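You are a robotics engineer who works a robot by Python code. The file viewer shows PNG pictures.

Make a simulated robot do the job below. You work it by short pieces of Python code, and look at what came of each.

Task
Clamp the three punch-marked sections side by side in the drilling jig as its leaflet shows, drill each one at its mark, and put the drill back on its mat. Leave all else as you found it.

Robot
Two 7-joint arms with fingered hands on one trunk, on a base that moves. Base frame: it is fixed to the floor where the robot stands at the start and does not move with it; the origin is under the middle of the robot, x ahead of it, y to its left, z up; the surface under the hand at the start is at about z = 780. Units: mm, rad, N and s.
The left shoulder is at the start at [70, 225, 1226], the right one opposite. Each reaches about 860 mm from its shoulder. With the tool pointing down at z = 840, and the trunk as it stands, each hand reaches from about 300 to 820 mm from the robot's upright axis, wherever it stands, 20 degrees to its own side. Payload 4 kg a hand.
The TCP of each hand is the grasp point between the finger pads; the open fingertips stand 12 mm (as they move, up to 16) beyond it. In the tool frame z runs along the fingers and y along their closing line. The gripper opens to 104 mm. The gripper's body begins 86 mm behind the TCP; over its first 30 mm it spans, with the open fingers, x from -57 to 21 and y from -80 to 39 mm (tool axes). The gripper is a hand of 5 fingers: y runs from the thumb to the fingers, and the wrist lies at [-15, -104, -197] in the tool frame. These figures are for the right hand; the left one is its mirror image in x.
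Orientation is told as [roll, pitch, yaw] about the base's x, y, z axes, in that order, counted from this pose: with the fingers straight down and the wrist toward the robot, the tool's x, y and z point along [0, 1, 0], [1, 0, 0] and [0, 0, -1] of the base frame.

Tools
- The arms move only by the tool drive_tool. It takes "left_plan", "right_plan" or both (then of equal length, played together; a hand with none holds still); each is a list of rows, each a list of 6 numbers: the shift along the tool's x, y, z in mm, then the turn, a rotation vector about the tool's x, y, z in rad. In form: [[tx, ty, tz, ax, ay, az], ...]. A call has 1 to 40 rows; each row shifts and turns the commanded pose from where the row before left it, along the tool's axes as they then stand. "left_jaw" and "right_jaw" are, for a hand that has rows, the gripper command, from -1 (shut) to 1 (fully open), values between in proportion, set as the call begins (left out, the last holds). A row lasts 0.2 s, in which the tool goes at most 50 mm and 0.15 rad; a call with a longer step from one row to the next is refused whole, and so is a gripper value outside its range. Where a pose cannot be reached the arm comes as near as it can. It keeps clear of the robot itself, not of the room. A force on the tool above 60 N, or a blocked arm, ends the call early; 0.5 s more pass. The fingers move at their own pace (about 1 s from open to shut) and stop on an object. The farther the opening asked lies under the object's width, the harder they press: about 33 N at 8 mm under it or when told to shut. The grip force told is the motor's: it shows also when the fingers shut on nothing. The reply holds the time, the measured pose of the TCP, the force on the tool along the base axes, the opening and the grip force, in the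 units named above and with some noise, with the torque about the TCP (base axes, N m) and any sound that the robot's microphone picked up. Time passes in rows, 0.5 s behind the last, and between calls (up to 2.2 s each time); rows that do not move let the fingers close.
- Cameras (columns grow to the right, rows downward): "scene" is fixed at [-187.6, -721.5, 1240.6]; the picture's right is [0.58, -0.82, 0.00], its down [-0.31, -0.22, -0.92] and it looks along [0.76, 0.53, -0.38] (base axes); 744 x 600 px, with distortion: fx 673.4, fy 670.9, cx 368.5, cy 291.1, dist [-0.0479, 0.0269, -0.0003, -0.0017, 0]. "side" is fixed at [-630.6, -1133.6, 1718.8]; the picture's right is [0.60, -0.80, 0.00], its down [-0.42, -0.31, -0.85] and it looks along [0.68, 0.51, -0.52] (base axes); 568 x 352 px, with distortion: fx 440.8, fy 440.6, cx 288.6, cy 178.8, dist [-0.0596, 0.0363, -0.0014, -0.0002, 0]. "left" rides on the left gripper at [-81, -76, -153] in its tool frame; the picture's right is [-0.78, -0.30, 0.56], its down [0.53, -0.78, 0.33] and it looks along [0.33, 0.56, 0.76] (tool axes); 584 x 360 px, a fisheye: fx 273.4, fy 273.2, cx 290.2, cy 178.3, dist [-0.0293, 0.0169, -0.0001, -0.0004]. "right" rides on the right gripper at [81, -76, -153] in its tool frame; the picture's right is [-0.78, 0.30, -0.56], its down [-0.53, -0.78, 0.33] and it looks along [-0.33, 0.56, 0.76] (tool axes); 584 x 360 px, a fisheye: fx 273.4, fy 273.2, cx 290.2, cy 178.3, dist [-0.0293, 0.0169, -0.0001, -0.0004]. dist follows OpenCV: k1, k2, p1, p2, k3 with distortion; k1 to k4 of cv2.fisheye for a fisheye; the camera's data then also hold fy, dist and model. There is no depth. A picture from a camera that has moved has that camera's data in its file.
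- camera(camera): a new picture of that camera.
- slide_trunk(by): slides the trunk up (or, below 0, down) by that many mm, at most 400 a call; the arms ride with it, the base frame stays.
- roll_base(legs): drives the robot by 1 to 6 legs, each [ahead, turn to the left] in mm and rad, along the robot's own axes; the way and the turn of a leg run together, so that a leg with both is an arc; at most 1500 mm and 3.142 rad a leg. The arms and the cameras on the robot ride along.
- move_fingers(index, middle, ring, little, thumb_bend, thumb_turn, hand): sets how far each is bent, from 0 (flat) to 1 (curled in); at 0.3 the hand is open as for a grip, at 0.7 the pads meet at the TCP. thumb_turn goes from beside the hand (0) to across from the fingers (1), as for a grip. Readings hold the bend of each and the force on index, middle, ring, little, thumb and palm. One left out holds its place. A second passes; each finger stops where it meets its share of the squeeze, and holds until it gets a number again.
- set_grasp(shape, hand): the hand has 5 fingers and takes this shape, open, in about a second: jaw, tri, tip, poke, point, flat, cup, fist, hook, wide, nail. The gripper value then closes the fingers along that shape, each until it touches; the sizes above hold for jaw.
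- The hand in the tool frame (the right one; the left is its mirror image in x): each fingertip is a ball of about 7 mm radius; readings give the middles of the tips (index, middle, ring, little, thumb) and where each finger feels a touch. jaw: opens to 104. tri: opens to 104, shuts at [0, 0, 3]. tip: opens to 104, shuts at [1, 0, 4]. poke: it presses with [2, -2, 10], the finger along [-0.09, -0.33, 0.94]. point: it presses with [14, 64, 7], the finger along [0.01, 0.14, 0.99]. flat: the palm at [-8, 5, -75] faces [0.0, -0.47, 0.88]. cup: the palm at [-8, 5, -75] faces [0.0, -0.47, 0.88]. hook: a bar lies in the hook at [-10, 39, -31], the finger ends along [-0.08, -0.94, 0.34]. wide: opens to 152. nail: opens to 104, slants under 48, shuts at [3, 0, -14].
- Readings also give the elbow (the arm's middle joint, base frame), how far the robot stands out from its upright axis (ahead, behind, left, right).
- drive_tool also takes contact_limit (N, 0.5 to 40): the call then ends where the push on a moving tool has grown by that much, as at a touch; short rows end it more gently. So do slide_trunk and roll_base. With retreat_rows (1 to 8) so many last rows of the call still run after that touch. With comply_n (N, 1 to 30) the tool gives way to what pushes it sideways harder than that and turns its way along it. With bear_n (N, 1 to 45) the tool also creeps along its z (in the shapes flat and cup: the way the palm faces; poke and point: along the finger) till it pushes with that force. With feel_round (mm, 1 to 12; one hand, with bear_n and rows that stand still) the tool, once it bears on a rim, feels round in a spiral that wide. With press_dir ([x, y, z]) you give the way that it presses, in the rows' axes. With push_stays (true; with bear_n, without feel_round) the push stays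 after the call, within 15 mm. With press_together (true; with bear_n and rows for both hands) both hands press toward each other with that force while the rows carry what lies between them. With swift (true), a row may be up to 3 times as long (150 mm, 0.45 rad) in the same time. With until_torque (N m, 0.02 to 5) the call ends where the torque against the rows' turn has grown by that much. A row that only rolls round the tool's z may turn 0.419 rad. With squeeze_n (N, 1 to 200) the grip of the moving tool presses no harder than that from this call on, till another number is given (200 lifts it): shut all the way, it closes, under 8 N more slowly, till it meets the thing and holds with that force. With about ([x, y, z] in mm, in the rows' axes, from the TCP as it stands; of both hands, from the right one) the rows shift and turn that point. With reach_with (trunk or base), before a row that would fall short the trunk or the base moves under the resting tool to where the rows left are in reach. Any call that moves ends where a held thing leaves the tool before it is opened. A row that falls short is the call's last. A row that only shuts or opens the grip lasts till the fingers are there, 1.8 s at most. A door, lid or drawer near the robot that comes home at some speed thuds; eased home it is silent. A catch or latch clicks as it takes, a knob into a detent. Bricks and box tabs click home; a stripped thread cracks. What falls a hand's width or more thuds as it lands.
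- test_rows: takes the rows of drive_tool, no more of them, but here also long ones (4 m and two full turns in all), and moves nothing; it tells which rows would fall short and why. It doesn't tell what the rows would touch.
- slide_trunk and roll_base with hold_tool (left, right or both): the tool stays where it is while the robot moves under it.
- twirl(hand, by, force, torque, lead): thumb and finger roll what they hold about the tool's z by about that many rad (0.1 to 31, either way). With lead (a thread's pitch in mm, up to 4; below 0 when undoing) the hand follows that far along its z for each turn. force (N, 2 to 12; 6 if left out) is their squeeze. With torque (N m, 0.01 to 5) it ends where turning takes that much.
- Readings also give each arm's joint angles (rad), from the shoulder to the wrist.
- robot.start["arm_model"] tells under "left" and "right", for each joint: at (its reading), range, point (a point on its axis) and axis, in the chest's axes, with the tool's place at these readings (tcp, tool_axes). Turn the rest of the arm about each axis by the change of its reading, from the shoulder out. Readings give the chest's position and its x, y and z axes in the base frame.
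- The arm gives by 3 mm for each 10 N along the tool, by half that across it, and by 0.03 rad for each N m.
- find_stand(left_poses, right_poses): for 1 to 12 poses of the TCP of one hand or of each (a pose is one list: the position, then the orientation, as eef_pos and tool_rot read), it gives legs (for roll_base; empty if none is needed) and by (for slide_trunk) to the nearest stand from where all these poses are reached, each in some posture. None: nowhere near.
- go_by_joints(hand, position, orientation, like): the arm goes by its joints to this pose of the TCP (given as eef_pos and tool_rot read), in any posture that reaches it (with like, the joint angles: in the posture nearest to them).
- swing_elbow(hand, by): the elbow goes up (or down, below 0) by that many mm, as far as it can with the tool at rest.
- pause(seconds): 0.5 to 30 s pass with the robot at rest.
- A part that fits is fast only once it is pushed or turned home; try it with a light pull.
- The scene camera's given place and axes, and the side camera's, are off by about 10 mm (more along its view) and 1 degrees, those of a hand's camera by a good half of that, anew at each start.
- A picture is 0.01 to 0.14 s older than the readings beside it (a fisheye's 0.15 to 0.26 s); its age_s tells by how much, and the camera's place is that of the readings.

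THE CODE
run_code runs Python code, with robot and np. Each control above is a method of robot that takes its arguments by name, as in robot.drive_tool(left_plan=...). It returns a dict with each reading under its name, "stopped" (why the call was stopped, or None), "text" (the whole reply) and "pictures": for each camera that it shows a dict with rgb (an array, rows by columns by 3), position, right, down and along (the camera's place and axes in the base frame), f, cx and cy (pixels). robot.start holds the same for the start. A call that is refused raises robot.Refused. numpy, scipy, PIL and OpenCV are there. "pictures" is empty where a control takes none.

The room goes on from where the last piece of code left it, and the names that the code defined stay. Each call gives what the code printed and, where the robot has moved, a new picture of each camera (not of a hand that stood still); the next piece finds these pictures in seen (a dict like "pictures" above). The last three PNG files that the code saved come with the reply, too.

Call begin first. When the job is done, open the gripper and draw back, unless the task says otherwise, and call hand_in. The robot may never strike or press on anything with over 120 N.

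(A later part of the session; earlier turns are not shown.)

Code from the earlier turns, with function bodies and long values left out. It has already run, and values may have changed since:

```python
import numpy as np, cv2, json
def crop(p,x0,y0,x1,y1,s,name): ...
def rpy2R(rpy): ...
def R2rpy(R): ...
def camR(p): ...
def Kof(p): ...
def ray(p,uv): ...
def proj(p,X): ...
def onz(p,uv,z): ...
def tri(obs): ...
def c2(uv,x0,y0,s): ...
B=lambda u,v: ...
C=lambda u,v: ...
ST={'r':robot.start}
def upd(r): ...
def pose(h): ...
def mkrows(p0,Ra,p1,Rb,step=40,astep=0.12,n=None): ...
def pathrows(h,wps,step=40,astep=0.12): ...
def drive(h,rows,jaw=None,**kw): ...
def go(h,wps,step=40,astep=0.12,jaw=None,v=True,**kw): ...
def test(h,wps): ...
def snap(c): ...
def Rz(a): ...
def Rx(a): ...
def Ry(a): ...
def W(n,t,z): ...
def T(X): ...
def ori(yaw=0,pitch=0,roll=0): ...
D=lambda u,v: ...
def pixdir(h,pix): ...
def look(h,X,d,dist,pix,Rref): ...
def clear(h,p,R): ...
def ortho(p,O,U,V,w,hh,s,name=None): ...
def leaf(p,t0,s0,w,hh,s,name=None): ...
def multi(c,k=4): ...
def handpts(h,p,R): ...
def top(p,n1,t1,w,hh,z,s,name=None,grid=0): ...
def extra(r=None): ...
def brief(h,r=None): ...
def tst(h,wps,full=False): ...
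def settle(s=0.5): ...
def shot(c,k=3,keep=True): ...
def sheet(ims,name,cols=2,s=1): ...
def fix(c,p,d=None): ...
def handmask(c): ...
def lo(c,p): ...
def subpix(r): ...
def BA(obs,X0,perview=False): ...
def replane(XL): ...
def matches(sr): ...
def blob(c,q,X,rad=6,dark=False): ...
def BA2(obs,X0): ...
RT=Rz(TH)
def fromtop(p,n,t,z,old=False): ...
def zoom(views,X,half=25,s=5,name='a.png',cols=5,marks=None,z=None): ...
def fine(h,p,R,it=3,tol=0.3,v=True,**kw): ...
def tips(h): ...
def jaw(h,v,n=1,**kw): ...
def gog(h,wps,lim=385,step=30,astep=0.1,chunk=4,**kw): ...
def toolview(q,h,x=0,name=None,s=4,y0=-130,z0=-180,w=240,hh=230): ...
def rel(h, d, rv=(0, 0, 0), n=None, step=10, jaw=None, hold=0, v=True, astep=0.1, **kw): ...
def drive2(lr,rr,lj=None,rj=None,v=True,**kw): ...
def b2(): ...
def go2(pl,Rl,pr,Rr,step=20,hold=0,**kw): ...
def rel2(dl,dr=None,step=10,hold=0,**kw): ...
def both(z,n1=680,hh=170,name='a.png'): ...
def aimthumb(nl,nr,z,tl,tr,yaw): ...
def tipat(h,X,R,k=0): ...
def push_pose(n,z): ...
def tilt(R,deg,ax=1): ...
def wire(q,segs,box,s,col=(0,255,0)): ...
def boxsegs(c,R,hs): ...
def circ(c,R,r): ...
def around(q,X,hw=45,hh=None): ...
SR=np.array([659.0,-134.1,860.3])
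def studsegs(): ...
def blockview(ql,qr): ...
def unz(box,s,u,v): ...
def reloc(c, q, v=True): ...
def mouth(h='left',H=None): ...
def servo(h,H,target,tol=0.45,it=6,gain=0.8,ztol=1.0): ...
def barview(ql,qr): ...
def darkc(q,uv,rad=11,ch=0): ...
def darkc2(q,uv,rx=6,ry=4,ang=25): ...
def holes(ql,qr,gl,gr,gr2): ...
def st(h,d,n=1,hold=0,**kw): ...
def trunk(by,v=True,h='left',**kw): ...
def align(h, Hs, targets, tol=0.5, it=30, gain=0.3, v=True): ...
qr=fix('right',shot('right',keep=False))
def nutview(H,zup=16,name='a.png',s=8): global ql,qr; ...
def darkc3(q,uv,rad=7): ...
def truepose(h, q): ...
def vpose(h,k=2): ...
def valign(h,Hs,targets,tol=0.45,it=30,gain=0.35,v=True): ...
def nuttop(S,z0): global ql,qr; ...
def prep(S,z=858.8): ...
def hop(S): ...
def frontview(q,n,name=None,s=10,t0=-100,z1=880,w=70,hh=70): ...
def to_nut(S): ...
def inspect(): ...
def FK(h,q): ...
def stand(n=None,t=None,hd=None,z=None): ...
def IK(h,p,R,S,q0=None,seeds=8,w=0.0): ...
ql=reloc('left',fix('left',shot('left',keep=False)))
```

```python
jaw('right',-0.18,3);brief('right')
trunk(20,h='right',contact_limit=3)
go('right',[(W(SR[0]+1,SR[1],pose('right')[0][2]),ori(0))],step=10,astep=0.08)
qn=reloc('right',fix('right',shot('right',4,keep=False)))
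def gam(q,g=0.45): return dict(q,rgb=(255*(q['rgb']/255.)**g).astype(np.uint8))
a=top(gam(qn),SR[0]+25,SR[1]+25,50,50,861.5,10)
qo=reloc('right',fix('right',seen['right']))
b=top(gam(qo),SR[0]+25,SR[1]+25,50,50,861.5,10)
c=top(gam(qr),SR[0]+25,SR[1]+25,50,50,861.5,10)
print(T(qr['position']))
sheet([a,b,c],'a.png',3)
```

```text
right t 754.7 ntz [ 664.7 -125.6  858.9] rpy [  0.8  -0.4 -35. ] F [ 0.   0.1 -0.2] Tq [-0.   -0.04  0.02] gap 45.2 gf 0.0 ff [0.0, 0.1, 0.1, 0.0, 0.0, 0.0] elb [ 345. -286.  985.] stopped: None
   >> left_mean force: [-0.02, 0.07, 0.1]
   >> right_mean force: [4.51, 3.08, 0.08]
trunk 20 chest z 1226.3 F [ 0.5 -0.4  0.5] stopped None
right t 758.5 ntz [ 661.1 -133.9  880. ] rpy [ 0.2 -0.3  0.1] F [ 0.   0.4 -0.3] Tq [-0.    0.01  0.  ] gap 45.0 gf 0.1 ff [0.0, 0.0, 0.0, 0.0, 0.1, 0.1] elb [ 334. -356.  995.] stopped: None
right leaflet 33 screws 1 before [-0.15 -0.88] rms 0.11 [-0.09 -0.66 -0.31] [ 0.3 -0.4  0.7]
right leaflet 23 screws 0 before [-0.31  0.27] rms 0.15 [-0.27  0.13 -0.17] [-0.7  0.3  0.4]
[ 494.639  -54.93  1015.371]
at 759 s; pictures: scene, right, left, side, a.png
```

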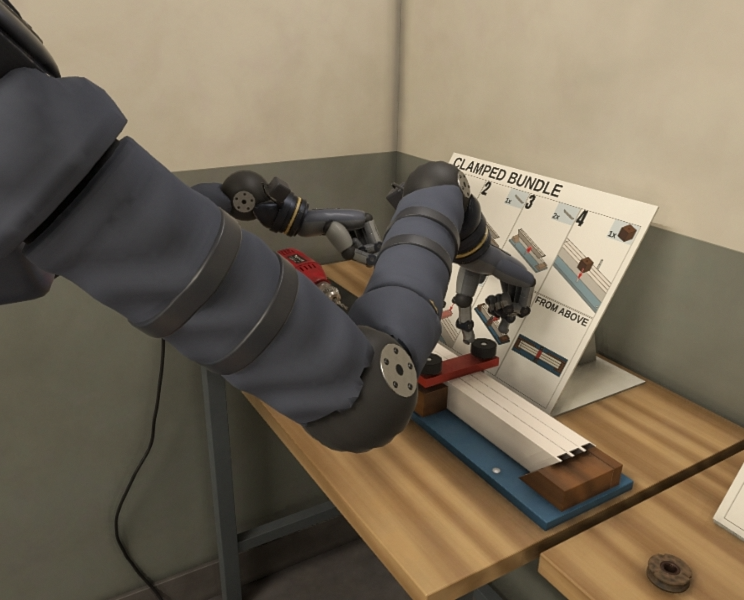

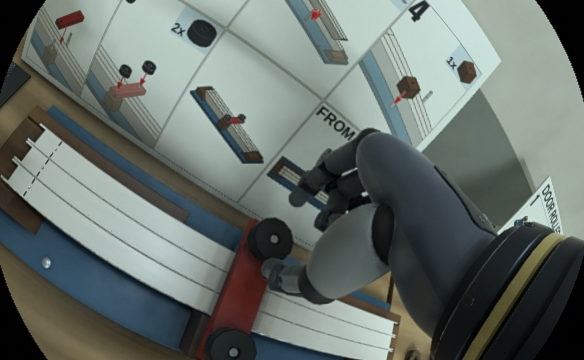

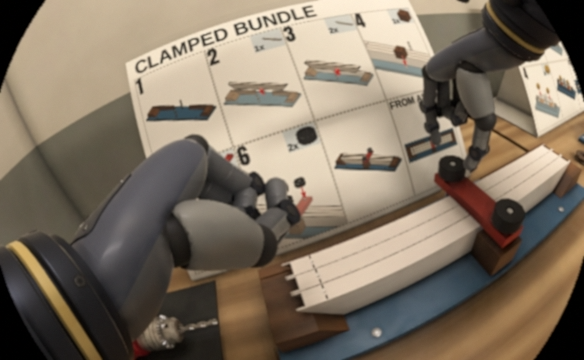

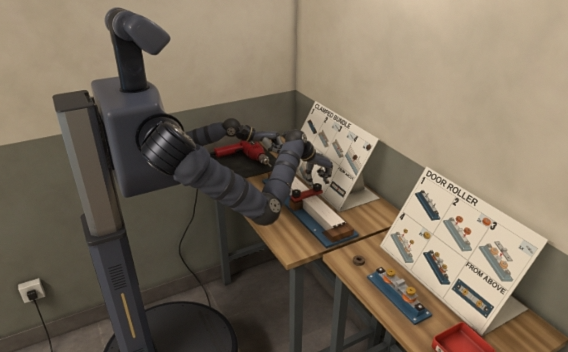

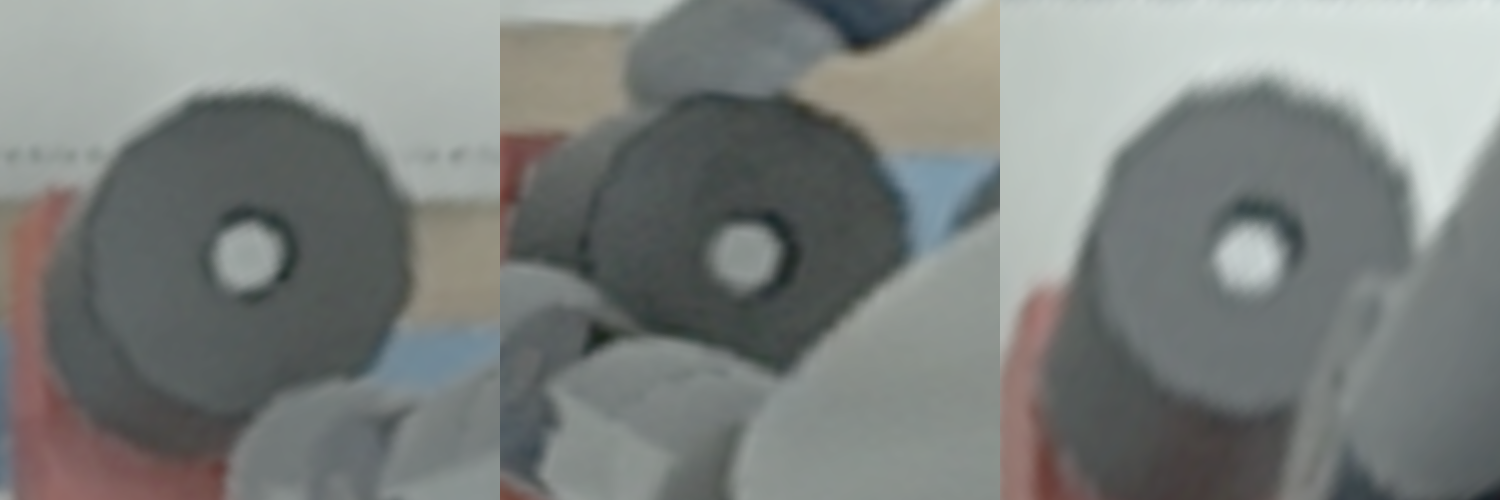

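```python
trunk(874-pose('right')[0][2],h='right',contact_limit=3)
jaw('right',-0.18,2)
trunk(859.5-pose('right')[0][2],h='right',contact_limit=3)
align('right',[np.array([0.5,-1,3.])],[SR],tol=0.8,it=14);brief('right')
r=upd(robot.twirl(hand='right',by=1.2,force=12,torque=0.15));brief('right');print(r['stopped'])
```

```text
trunk -6.0 chest z 1220.6 F [0.5 0.2 0.4] stopped None
trunk -13.299999999999955 chest z 1209.9 F [-0.3 -0.   0.5] stopped None
aligned after 8 err [[-0.53, -0.51]] z [np.float64(857.8)]
right t 765.2 ntz [ 660.5 -134.1  860.8] rpy [ 0.1 -0.2 -0. ] F [-0.5  0.2  0.1] Tq [ 0.01 -0.    0.  ] gap 45.0 gf 0.1 ff [0.0, 0.0, 0.0, 0.0, 0.0, 0.1] elb [ 335. -357.  983.] stopped: None
right t 771.6 ntz [ 659.8 -135.9  860.8] rpy [ 0.1 -0.3 -0. ] F [-0.2  0.1 -0.1] Tq [-0.01  0.    0.02] gap 36.8 gf 0.1 ff [0.1, 0.0, 0.0, 0.0, 0.0, 0.0] elb [ 335. -358.  982.] stopped: the twist at the wrist rose to the torque asked for
   >> left_mean force: [0.09, 0.03, 0.12]
   >> right_mean force: [0.07, 0.16, -0.09]
   >> fingers rolled: 0.349
   >> strokes: 1
the twist at the wrist rose to the torque asked for
at 772 s; pictures: scene, right, left, side
```

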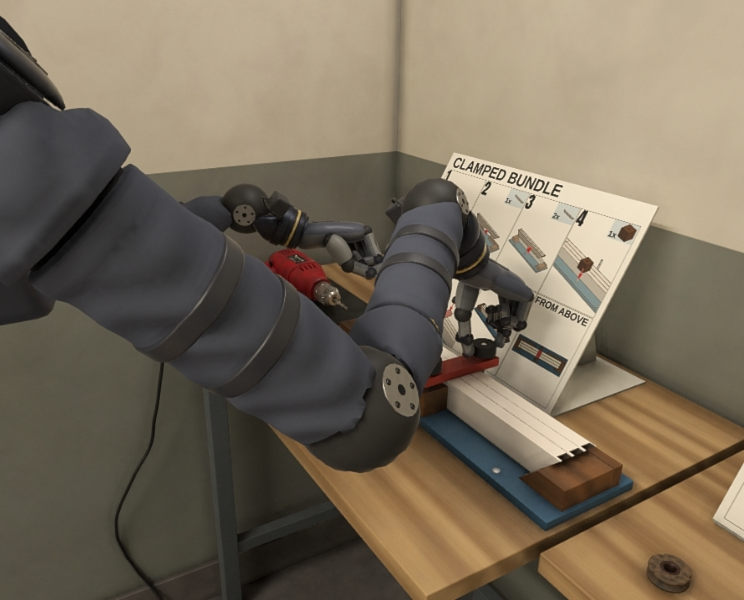

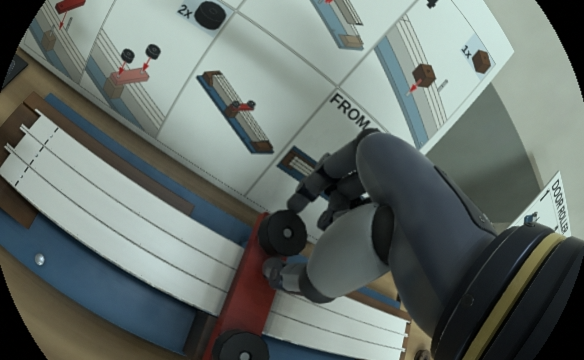

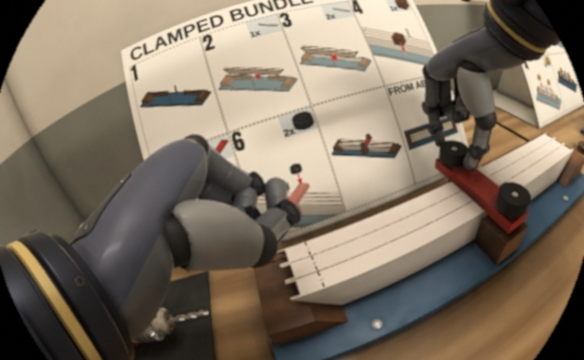

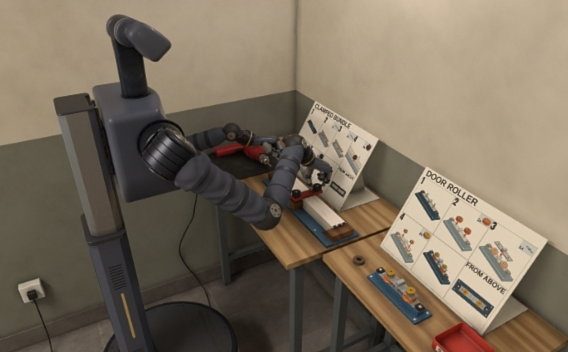

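```python
jaw('right',-0.1,2);trunk(30,h='right')
upd(robot.set_grasp(shape='tri',hand='right'));jaw('right',-0.05,3);print(tips('right'))
trunk(875-pose('right')[0][2],h='right',contact_limit=3)
trunk(859-pose('right')[0][2],h='right',contact_limit=3)
HN=np.array([-1.5,-1,3.])
align('right',[HN],[SR],tol=0.9,it=14);brief('right');print(tips('right'))
jaw('right',-1,3,squeeze_n=30);brief('right')
def tqn(S):
    r=ST['r'];d=(T(pose('right')[0])[:2]-np.array(S))/1000;F=T(r['right_force']);return r['right_torque'][2]+d[0]*F[1]-d[1]*F[0]
for k in range(4):
    r=drive('right',[[0,0,0,0,0,0.02]]*3,until_torque=0.45,about=[-1.5,-1,0]);brief('right');print('about nut',tqn(SR))
    if r['stopped'] or abs(tqn(SR))>0.48: break
```

```text
trunk 30 chest z 1236.3 F [0.2 0.4 0.2] stopped None
[[ 692.14  -127.737  887.709]
 [ 691.732 -145.037  887.472]
 [ 652.471 -161.232  946.005]
 [ 651.428 -173.443  951.974]
 [ 627.931 -136.303  888.306]]
trunk -16.399999999999977 chest z 1222.7 F [ 0.6 -0.7  0.4] stopped None
trunk -16.0 chest z 1206.1 F [0.8 0.7 0.2] stopped None
aligned after 9 err [[-0.12, -0.62]] z [np.float64(856.9)]
right t 782.8 ntz [ 660.1 -132.   859.9] rpy [ 0.  -0.3 -0. ] F [ 0.9  0.4 -0.6] Tq [ 0.03 -0.01  0.  ] gap 48.6 gf 0.1 ff [0.0, 0.0, 0.0, 0.0, 0.0, 0.1] elb [ 336. -354.  977.] stopped: None
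[[ 692.034 -123.4    856.191]
 [ 691.625 -140.7    855.989]
 [ 652.364 -156.778  914.555]
 [ 651.321 -168.977  920.549]
 [ 627.824 -131.964  856.806]]
right t 784.7 ntz [ 660.5 -133.2  858.4] rpy [ 0.  -0.2 -0. ] F [-0.3  0.4 -1. ] Tq [0.01 0.05 0.  ] gap 24.0 gf 23.0 ff [8.9, 9.5, 0.1, 0.1, 18.6, 0.0] elb [ 336. -354.  977.] stopped: None
   >> left_mean force: [-0.15, -0.24, 0.19]
   >> right_mean force: [0.16, -0.09, 0.16]
   >> right_touch: [[5.7, 11.6, 3.7], [-7.3, 12.9, 3.7], -, -, [-0.3, -19.6, 2.7]]
right t 785.9 ntz [ 660.3 -132.9  858.4] rpy [ 0.1 -0.2 -3.4] F [-0.5 -1.2  0.4] Tq [-0.    0.03  0.04] gap 20.8 gf 30.0 ff [13.8, 16.0, 0.0, 0.0, 27.9, 0.1] elb [ 340. -349.  981.] stopped: None
   >> right_touch: [[5.8, 12.1, 4.9], [-6.2, 13.6, 4.2], -, -, [-1.0, -18.8, 2.4]]
Traceback (most recent call last):
  File "code104", line 11, in <module>
    r=drive('right',[[0,0,0,0,0,0.02]]*3,until_torque=0.45,about=[-1.5,-1,0]);brief('right');print('about nut',tqn(SR))
                                                                                                               ~~~^^^^
  File "code104", line 9, in tqn
    r=ST['r'];d=(T(pose('right')[0])[:2]-np.array(S))/1000;F=T(r['right_force']);return r['right_torque'][2]+d[0]*F[1]-d[1]*F[0]
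                 ~~~~~~~~~~~~~~~~~~~~~~~^~~~~~~~~~~~
ValueError: operands could not be broadcast together with shapes (2,) (3,)
at 786 s; pictures: scene, right, side
```

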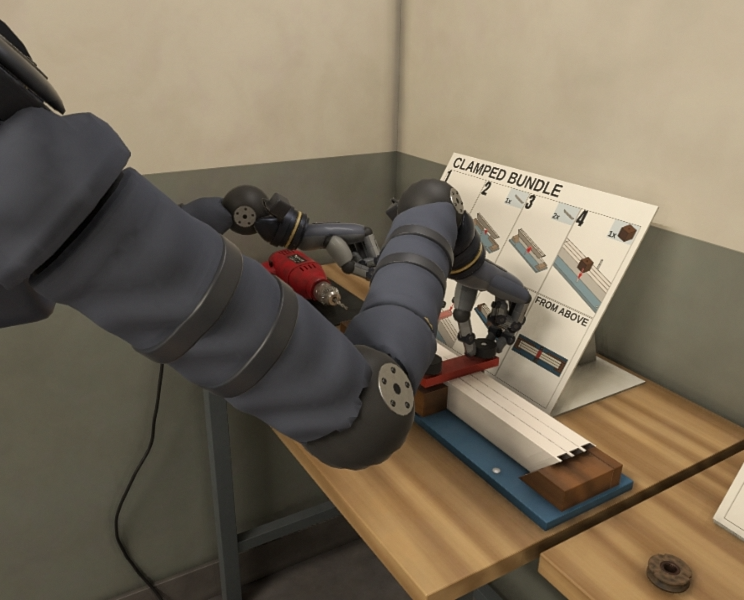

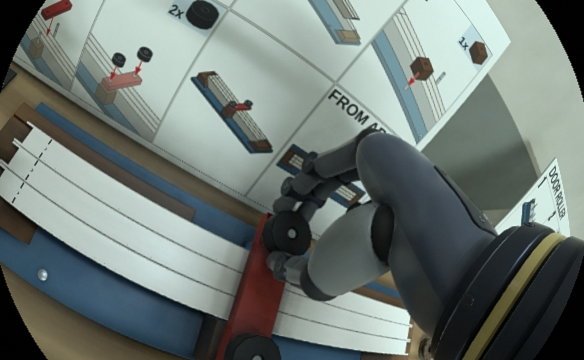

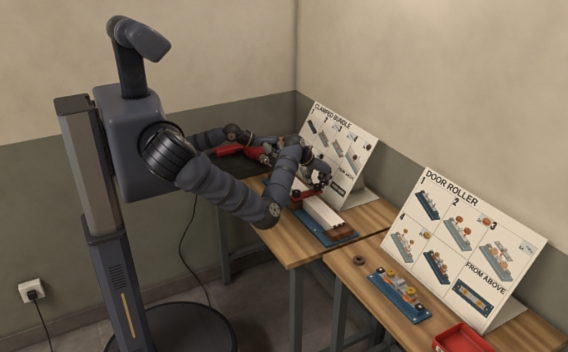

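```python
def tqn(S):
    r=ST['r'];d=(T(pose('right')[0])[:2]-np.array(S[:2]))/1000;F=T(r['right_force']);return r['right_torque'][2]+d[0]*F[1]-d[1]*F[0]
for k in range(6):
    r=drive('right',[[0,0,0,0,0,0.02]]*4,until_torque=0.45,about=[-1,-2.5,0]);brief('right');print('about nut',tqn(SR))
    if r['stopped'] or abs(tqn(SR))>0.48: break
```

```text
right t 787.2 ntz [ 660.5 -132.7  858.5] rpy [ 0.2 -0.1 -7.5] F [-1.   0.7 -0.2] Tq [-0.    0.03  0.28] gap 20.3 gf 29.2 ff [15.0, 15.3, 0.0, 0.0, 28.2, 0.0] elb [ 338. -343.  976.] stopped: None
   >> right_touch: [[5.9, 12.4, 2.4], [-7.3, 13.8, 4.2], -, -, [-1.5, -19.3, 1.7]]
about nut 0.2823854255994021
right t 788.5 ntz [ 661.4 -130.4  858.1] rpy [  0.5  -0.3 -12.2] F [ 1.3  4.  -0.5] Tq [ 0.   -0.03  0.31] gap 20.6 gf 30.4 ff [12.8, 14.9, 0.1, 0.0, 23.6, 0.0] elb [ 337. -334.  972.] stopped: None
   >> right_touch: [[6.5, 11.3, 2.9], [-9.2, 14.1, 3.3], -, -, [4.1, -17.6, 1.9]]
about nut 0.3147790622392505
right t 789.8 ntz [ 661.2 -129.4  857.5] rpy [  0.1  -0.1 -16.9] F [ 1.6  6.4 -0.5] Tq [-0.    0.01  0.06] gap 20.4 gf 30.2 ff [16.4, 19.3, 0.0, 0.1, 27.8, 0.0] elb [ 342. -325.  978.] stopped: None
   >> right_touch: [[4.8, 10.6, 3.0], [-7.2, 13.8, 2.6], -, -, [0.8, -17.6, 2.0]]
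about nut 0.06689130187259323
right t 790.9 ntz [ 661.2 -128.8  857.7] rpy [  0.4  -0.1 -21.5] F [3.5 8.3 0. ] Tq [-0.01 -0.03  0.17] gap 20.4 gf 30.4 ff [18.3, 19.6, 0.0, 0.0, 26.6, 0.0] elb [ 338. -316.  975.] stopped: None
   >> right_touch: [[4.8, 12.4, 2.6], [-6.2, 14.7, 3.6], -, -, [0.7, -16.9, 2.1]]
about nut 0.16996906438814047
right t 792.0 ntz [ 661.7 -129.   857.4] rpy [  0.3  -0.3 -25.9] F [5.1 9.5 0.2] Tq [-0.02 -0.01  0.24] gap 20.3 gf 29.8 ff [18.5, 20.1, 0.0, 0.1, 26.8, 0.0] elb [ 340. -307.  977.] stopped: None
   >> right_touch: [[5.8, 10.2, 2.5], [-5.6, 14.7, 4.2], -, -, [-2.4, -16.6, 2.6]]
about nut 0.23994072476817377
right t 793.2 ntz [ 663.  -128.2  859.3] rpy [  0.5  -0.1 -30.3] F [10.  10.1  0. ] Tq [ 0.   -0.1   0.41] gap 17.5 gf 30.4 ff [8.4, 21.8, 0.0, 0.1, 24.5, 0.0] elb [ 341. -297.  980.] stopped: None
   >> right_touch: [[5.0, 6.6, 3.4], [-10.9, 15.0, 3.8], -, -, [2.6, -14.3, 2.5]]
about nut 0.39087198247430294
at 793 s; pictures: scene, right, side
```

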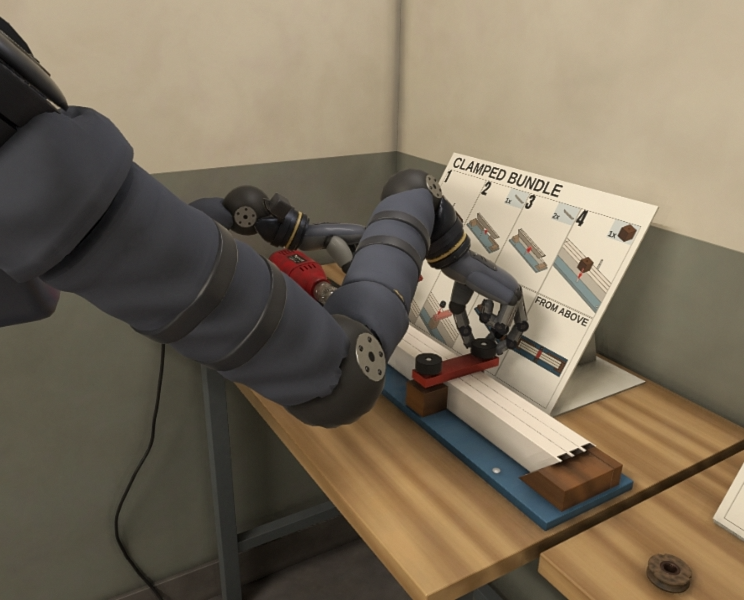

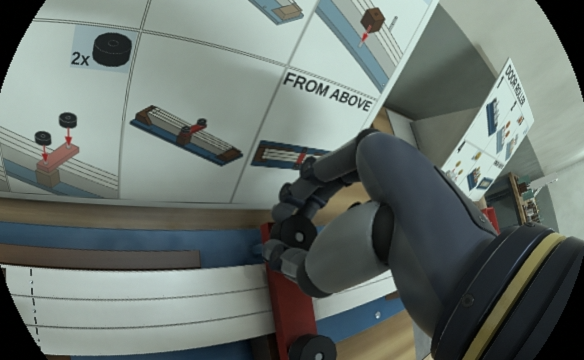

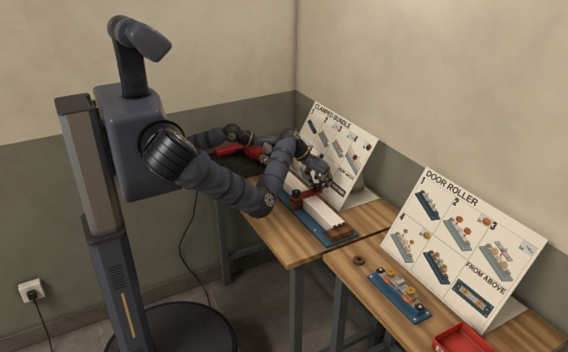

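```python
jaw('right',-0.05,3,squeeze_n=200);brief('right')
trunk(45,h='right',contact_limit=4)
go('right',[(W(620,-150,940),ori(0))],step=20)
upd(robot.set_grasp(shape='fist',hand='right'))
gog('left',[(W(500,200,1000),ori(0,-22,-15))])
go('right',[(W(600,-90,900),ori(0))],step=20)
qm1=reloc('right',fix('right',shot('right',6,keep=False)))
print(T(qm1['position']))
top(qm1,650,85,70,70,832,12,'a.png',10)
```

```text
right t 796.3 ntz [ 664.3 -125.8  858.8] rpy [  0.6  -0.5 -29.3] F [1.4 0.1 0.7] Tq [-0.01 -0.    0.03] gap 49.8 gf 0.1 ff [0.0, 0.1, 0.0, 0.1, 0.1, 0.0] elb [ 346. -299.  978.] stopped: None
   >> left_mean force: [0.09, -0.04, -0.03]
   >> right_mean force: [0.71, 0.54, 0.19]
trunk 45 chest z 1252.7 F [-0.2  0.4 -0.1] stopped None
right t 801.3 ntz [ 620.5 -148.9  940. ] rpy [-0.1 -0.2 -0. ] F [ 0.6 -0.3  0. ] Tq [-0.04  0.01  0.  ] gap 49.8 gf 0.1 ff [0.0, 0.0, 0.0, 0.1, 0.0, 0.0] elb [ 323. -373. 1012.] stopped: None
elbow guard
left t 805.1 ntz [ 499.5  199.7 1000.4] rpy [-15.2 -21.8  -0.1] F [-0.   0.3 -0.1] Tq [-0.03 -0.   -0.04] gap 0.1 gf 0.1 ff [0.0, 0.0, 0.1, 0.1, 0.1, 0.0] elb [  67.  395. 1046.] stopped: None
right t 806.4 ntz [601.5 -89.6 898.6] rpy [0.1 0.3 0.3] F [ 0.4 -0.4  0.6] Tq [-0.02 -0.01  0.  ] gap 0.1 gf 0.1 ff [0.0, 0.0, 0.0, 0.0, 0.0, 0.0] elb [ 316. -339. 1001.] stopped: None
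right leaflet 39 screws 1 before [ 0.41 -0.3 ] rms 0.08 [ 0.02 -0.15 -0.01] [0.7 0.5 2.6]
[ 525.565  -11.186 1054.9  ]
at 807 s; pictures: scene, right, left, side, a.png
```

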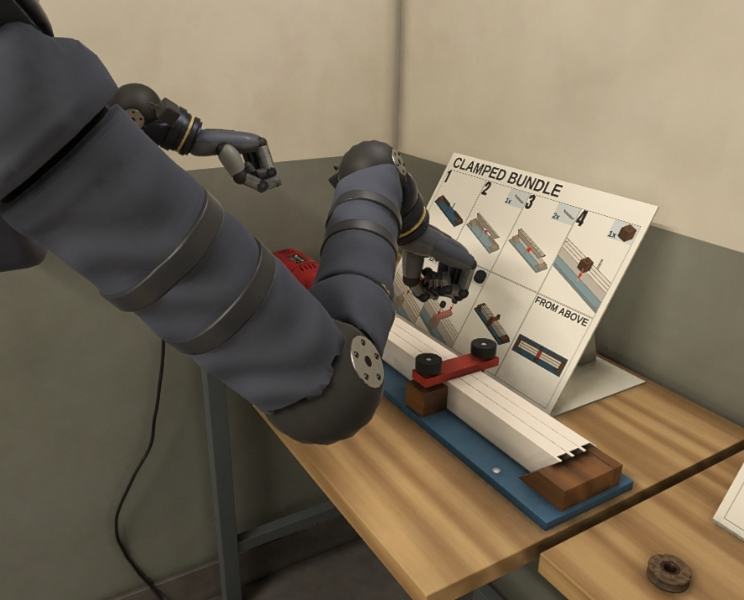

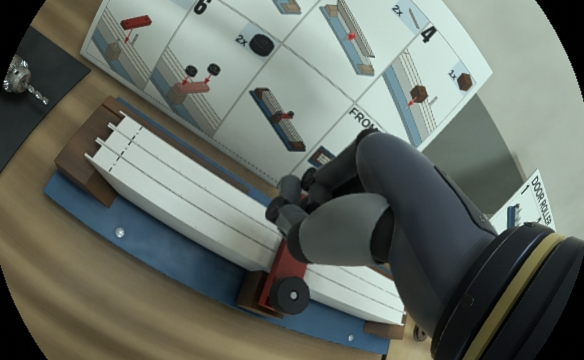

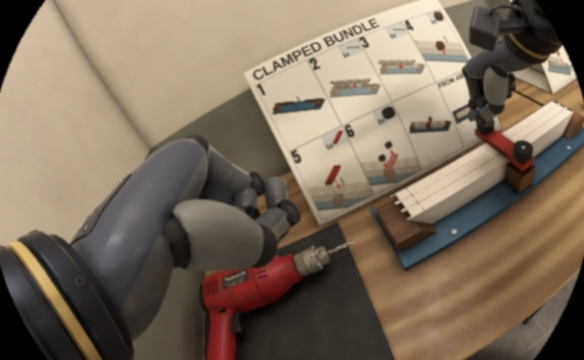

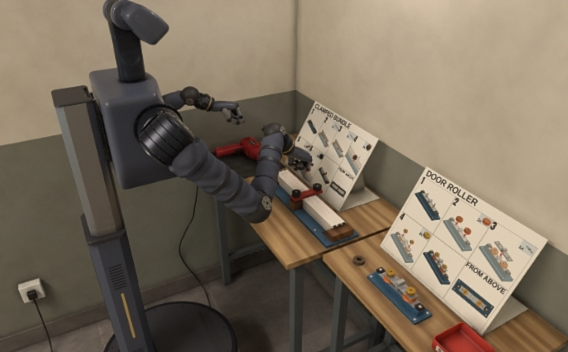

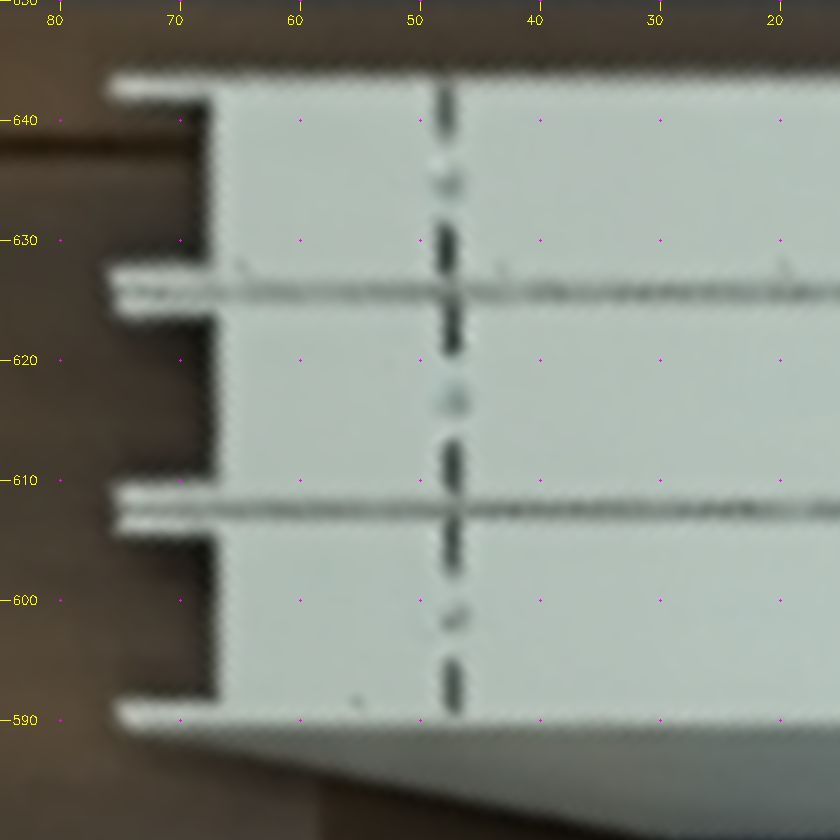

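```python
MK=[np.array([634.8,47.8,832]),np.array([616.7,47.3,832]),np.array([598.7,47.2,832])]
for d,pix in [((0.35,0.0,-0.93),(150,200)),((0.5,0.1,-0.85),(140,230)),((0.3,0.3,-0.9),(120,220))]:
    p,R=look('right',W(*MK[1]),RT@np.array(d),125,pix,ori(0,-20,0));clear('right',p,R)
# drilling postures
def Rbody(al):  # right hand, bottle grip: x up, z at azimuth al
    z=W(np.cos(np.radians(al)),np.sin(np.radians(al)),0)-W(0,0,0);x=np.array([0,0,1.]);return np.c_[x,np.cross(z,x),z]
def Rtrig(al):  # left hand on the handle: y down, z opposite
    z=-(W(np.cos(np.radians(al)),np.sin(np.radians(al)),0)-W(0,0,0));y=np.array([0,0,-1.]);return np.c_[np.cross(y,z),y,z]
print(W(0,0,0))
for hd in (0,15,30):
  for al in (75,90,105,120):
    for zc in (1250,1350):
        S=stand(hd=hd,z=zc);Rb=Rbody(al);pb=W(616,47,832+178)+Rb[:,2]*10
        o=IK('right',pb,Rb,S,seeds=3)[0]
        Rl=Rtrig(al);pl=W(616,47,832+225)-Rb[:,1]*78
        o2=IK('left',pl,Rl,S,seeds=3)[0]
        print(hd,al,zc,'R',round(o[0]),o[1].round(1),o[2][3].round(),'L',round(o2[0]),o2[1].round(1),o2[2][3].round())
```

```text
tcp [659.665 -41.92  806.8  ] rpy [-2.874 -4.589 -0.427] leaflet gap 16.46203495828125 zmin 813.1869573470946 tmax 73.72125422618748
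tcp [681.618 -34.473 818.421] rpy [  3.799 -20.787   0.684] leaflet gap 10.966284097253912 zmin 807.5673340198657 tmax 61.666409093406266
tcp [686.041 -36.044 796.05 ] rpy [ 10.096 -10.061   3.954] leaflet gap -17.596785858307307 zmin 788.5870684777417 tmax 40.478236854099954
[0. 0. 0.]
0 75 1250 R 0 [ 0.3  0.  -0.7  1.5  0.1 -0.2  1.7] [ 230. -302.  945.] L 0 [ 1.2  1.  -1.4  1.5 -0.8  1.3 -1.5] [ 299.  397. 1188.]
0 75 1350 R 0 [ 0.8  0.2 -1.6  1.2 -1.3 -0.6 -2.4] [ 338. -359. 1123.] L 0 [ 0.9  0.8 -1.   1.3 -1.1  1.4 -1.6] [ 288.  369. 1202.]
0 90 1250 R 0 [ 0.7  0.3 -1.   1.4 -2.   0.  -2. ] [ 312. -378. 1003.] L 0 [ 0.9  1.  -1.   1.7 -1.1  1.1 -1.1] [ 261.  410. 1148.]
0 90 1350 R 0 [ 0.9  0.2 -1.6  1.1 -2.  -0.4 -1.7] [ 350. -364. 1137.] L 0 [ 0.8  1.  -1.1  1.6 -1.1  1.  -1.3] [ 260.  399. 1219.]
0 105 1250 R 0 [ 1.2  0.3 -1.8  1.2 -2.2 -0.5 -1.2] [ 400. -389. 1127.] L 0 [ 0.8  1.  -0.8  2.  -1.4  0.9 -0.7] [ 240.  413. 1126.]
0 105 1350 R 0 [ 0.6 -0.1 -0.5  0.8  2.  -0.8 -0.3] [ 290. -282. 1079.] L 0 [ 0.7  1.  -1.1  1.8 -1.3  0.7 -0.9] [ 237.  407. 1212.]
0 120 1250 R 13 [ 0.6 -0.1 -0.3  1.  -1.6  1.1 -3. ] [ 314. -266. 1000.] L 0 [ 0.3  0.3 -0.1  2.1  1.  -1.5  2.7] [214. 245. 958.]
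0 120 1350 R 1 [ 1.  -0.2 -2.1  0.1 -2.6 -1.2 -0.7] [ 369. -238. 1168.] L 0 [ 0.6  1.  -1.   2.  -1.9  0.6 -0.3] [ 228.  399. 1190.]
15 75 1250 R 0 [ 0.5  0.5 -1.   1.8  2.3  0.5 -0.1] [ 339. -390.  994.] L 0 [ 1.3  0.5 -1.4  1.2 -0.8  1.4 -1.5] [ 285.  364. 1184.]
15 75 1350 R 0 [ 0.1 -0.  -0.3  1.5  1.7 -0.1 -0.2] [ 198. -260. 1023.] L 0 [ 1.1  0.4 -1.2  1.  -1.1  1.5 -1.7] [ 279.  333. 1212.]
15 90 1250 R 0 [ 0.3  0.4 -0.6  1.7  0.8 -0.2  1.3] [ 306. -372.  967.] L 0 [ 1.   0.5 -0.9  1.5 -1.3  1.4 -1.1] [ 243.  365. 1102.]
15 90 1350 R 0 [ 0.4  0.4 -0.9  1.4  0.7  0.2  1.5] [ 325. -374. 1078.] L 0 [ 0.9  0.5 -1.1  1.3 -1.3  1.2 -1.3] [ 233.  354. 1175.]
15 105 1250 R 0 [ 0.4  0.3 -0.4  1.5 -1.4  0.6 -2.8] [ 311. -339.  962.] L 0 [ 1.1  0.7 -1.2  1.7 -1.3  0.9 -0.8] [ 228.  400. 1141.]
15 105 1350 R 0 [ 0.8  0.5 -1.5  1.2  0.7  0.5  1.9] [ 406. -378. 1152.] L 0 [ 0.9  0.6 -1.2  1.6 -1.4  0.9 -1. ] [ 215.  381. 1189.]
15 120 1250 R 0 [ 1.2  0.6 -1.8  1.3  0.6  0.6  2.3] [ 454. -386. 1141.] L 0 [ 1.2  0.7 -1.4  1.9 -1.7  0.7 -0.2] [ 233.  405. 1165.]
15 120 1350 R 0 [ 0.5  0.1 -0.2  0.9  1.9 -1.1 -0.2] [ 337. -273. 1072.] L 0 [ 1.6  0.5 -2.2  1.8  0.1  0.  -1.8] [ 289.  368. 1351.]
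30 75 1250 R 0 [ 0.4  0.9 -0.9  2.   2.2  0.8  0.1] [ 404. -408. 1040.] L 0 [ 1.4  0.  -1.6  0.7 -0.8  1.6 -1.7] [ 271.  294. 1199.]
30 75 1350 R 0 [-0.1  0.2 -0.2  1.7  1.3  0.1  0.5] [ 239. -315. 1028.] L 0 [ 1.2 -0.1 -1.2  0.4  1.9 -1.7  1.2] [ 277.  237. 1235.]
30 90 1250 R 0 [ 0.   0.6 -0.3  1.9  0.5 -0.1  1.6] [ 319. -382.  971.] L 0 [ 1.3  0.2 -1.4  1.2 -0.9  1.2 -1.3] [ 230.  347. 1175.]
30 90 1350 R 0 [ 0.1  0.6 -0.5  1.6  0.8  0.2  1.4] [ 331. -380. 1075.] L 0 [ 1.2  0.2 -1.4  1.  -1.   1.2 -1.5] [ 228.  321. 1220.]
30 105 1250 R 0 [ 0.8  1.1 -1.4  1.7 -1.9 -0.4 -1.7] [ 459. -421. 1129.] L 0 [ 1.2  0.3 -1.4  1.4 -1.2  1.  -0.9] [ 204.  365. 1150.]
30 105 1350 R 0 [ 0.1  0.2  0.1  1.4  1.8 -0.8 -0.1] [ 280. -283. 1030.] L 0 [ 1.1  0.3 -1.4  1.3 -1.3  0.9 -1.1] [ 194.  342. 1194.]
30 120 1250 R 0 [ 0.8  1.  -1.3  1.5  0.4  0.5  2.3] [ 465. -406. 1121.] L 0 [ 0.9  0.2 -0.9  1.6  1.3 -1.2  2.6] [ 183.  308. 1046.]
30 120 1350 R 0 [ 0.2  0.4 -0.1  1.2  2.  -1.  -0.2] [ 344. -298. 1054.] L 0 [ 0.9  0.3 -1.3  1.5 -1.7  0.8 -0.6] [ 174.  337. 1165.]
at 807 s; pictures: none, as the robot has not moved
```

```python
go('right',[(W(590,-150,950),ori(0)),(W(560,-230,1000),ori(-15))],step=25)
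gog('left',[(W(470,70,1020),ori(-10,-20,-10))],lim=402)
b2();print(ST['r']['stands out'])
r=upd(robot.roll_base(legs=[[0,np.radians(24)]],contact_limit=8));b2();print(r['stopped'],r['robot x, y, heading'])
if not r['stopped']:
    r=upd(robot.roll_base(legs=[[0,np.radians(24)]],contact_limit=8));b2();print(r['stopped'],r['robot x, y, heading']);extra()
```

```text
right t 808.9 ntz [ 557.5 -230.6 1002. ] rpy [  0.2  -0.1 -14.9] F [-0.1 -0.6  0.2] Tq [ 0.   -0.01 -0.02] gap 0.1 gf 0.1 ff [0.0, 0.0, 0.1, 0.0, 0.0, 0.1] elb [ 304. -420. 1012.] stopped: None
left t 810.9 ntz [ 474.5   87.5 1016.6] rpy [-10.8 -20.7  -8.7] F [-0.1 -0.2 -0.2] Tq [-0.01  0.    0.01] gap 0.1 gf 0.0 ff [0.0, 0.0, 0.0, 0.1, 0.0, 0.1] elb [ 131.  358. 1003.] stopped: None
   >> left hand out of reach, approached as far as the arm can: row 1 (row 1: joint 4 at its end (1 is at the shoulder); short by 19.0 mm and 0.017 rad)
left ntz [ 474.5   87.5 1016.6] rpy [-10.8 -20.7  -8.7] F [-0.1 -0.2 -0.2] gap 0.1 ff [0.0, 0.0, 0.0, 0.1, 0.0, 0.1] elb [ 131.  358. 1003.]
right ntz [ 556.6 -229.6 1000.5] rpy [  0.1   0.  -14.9] F [ 0.6 -0.2 -0.6] gap 0.1 ff [0.1, 0.0, 0.0, 0.1, 0.0, 0.0] elb [ 306. -416. 1013.]
[567.0, 270.0, 519.0, 405.0]
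left ntz [ 364.3  253.8 1016.7] rpy [-10.8 -20.7  15.6] F [ 1.  -0.8 -0.4] gap 0.1 ff [0.0, 0.0, 0.0, 0.0, 0.0, 0.1] elb [ -60.  359. 1004.]
right ntz [ 570.1   -2.1 1000.4] rpy [ 0.1 -0.1  9.1] F [-0.6  0.1  0.3] gap 0.1 ff [0.0, 0.1, 0.1, 0.0, 0.1, 0.0] elb [ 419. -280. 1010.]
None [-5.6, -91.6, -0.004]
left ntz [ 197.2  359.8 1016.5] rpy [-11.  -20.7  39.5] F [ 0.2  0.8 -0.5] gap 0.1 ff [0.1, 0.1, 0.1, 0.0, 0.1, 0.0] elb [-230.  280. 1006.]
right ntz [ 488.5  210.2 1000.7] rpy [ 0.1  0.  33.3] F [ 0.8 -0.8  0.5] gap 0.1 ff [0.0, 0.0, 0.0, 0.0, 0.0, 0.0] elb [ 459. -104. 1012.]
None [-5.6, -93.2, 0.413]
at 819 s; pictures: scene, right, left, side
```

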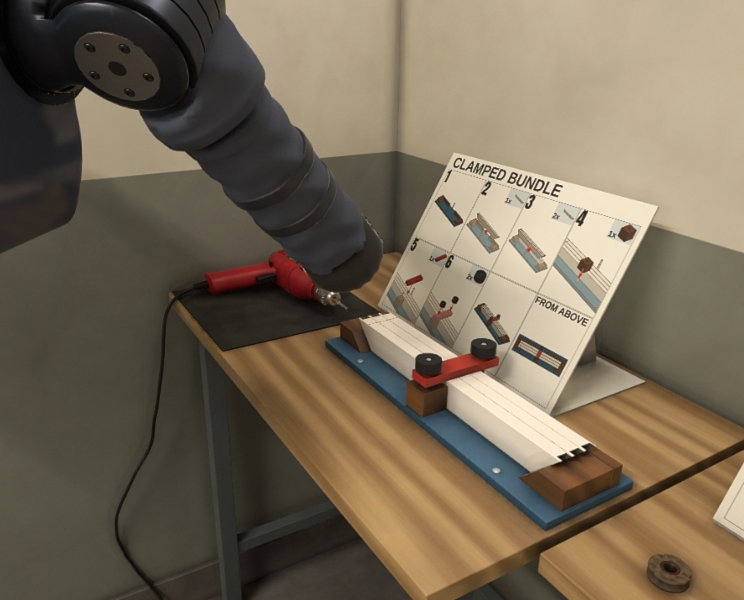

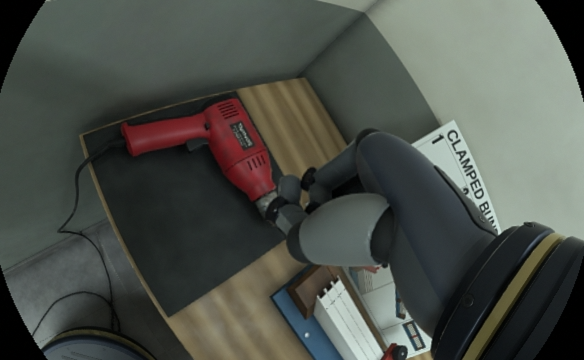

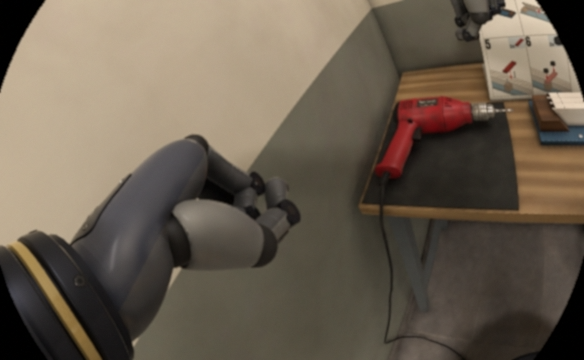

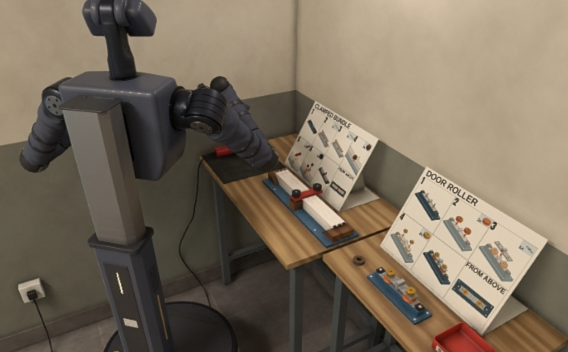

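```python
DV=[]
DV.append(fix('right',shot('right',4,keep=False)))
qL=fix('left',multi('left',4))
tst('right',[(W(560,200,930),ori(15)),(W(640,290,930),ori(0)),(W(615,335,900),ori(0)),(W(615,335,795),ori(0))])
go('right',[(W(600,170,930),ori(10))],step=25);DV.append(fix('right',shot('right',4,keep=False)))
go('right',[(W(680,270,920),ori(0))],step=25);DV.append(fix('right',shot('right',4,keep=False)))
for q in DV: print(T(q['position']))
sheet(DV+[qL],'a.png',2,1.6)
sheet([top(gam(q,0.7),680,450,310,240,811,2.8,None,20) for q in DV+[qL]],'b.png',2)
```

```text
test: every row is in reach
right t 821.0 ntz [600.3 168.8 930.4] rpy [ 0.   0.2 10. ] F [-0.3  0.9  0.6] Tq [-0.04 -0.01 -0.04] gap 0.1 gf 0.1 ff [0.1, 0.0, 0.1, 0.0, 0.0, 0.0] elb [ 459. -146. 1001.] stopped: None
right t 823.3 ntz [679.7 271.1 920.5] rpy [ 0.1 -0.5 -0. ] F [-0.2 -0.2  0.2] Tq [ 0.04  0.05 -0.01] gap 0.1 gf 0.1 ff [0.0, 0.0, 0.0, 0.1, 0.0, 0.1] elb [ 464.  -28. 1054.] stopped: None
[ 380.797  234.717 1156.53 ]
[ 511.024  234.905 1085.832]
[ 602.671  349.63  1075.726]
at 824 s; pictures: scene, right, side, a.png, b.png
```

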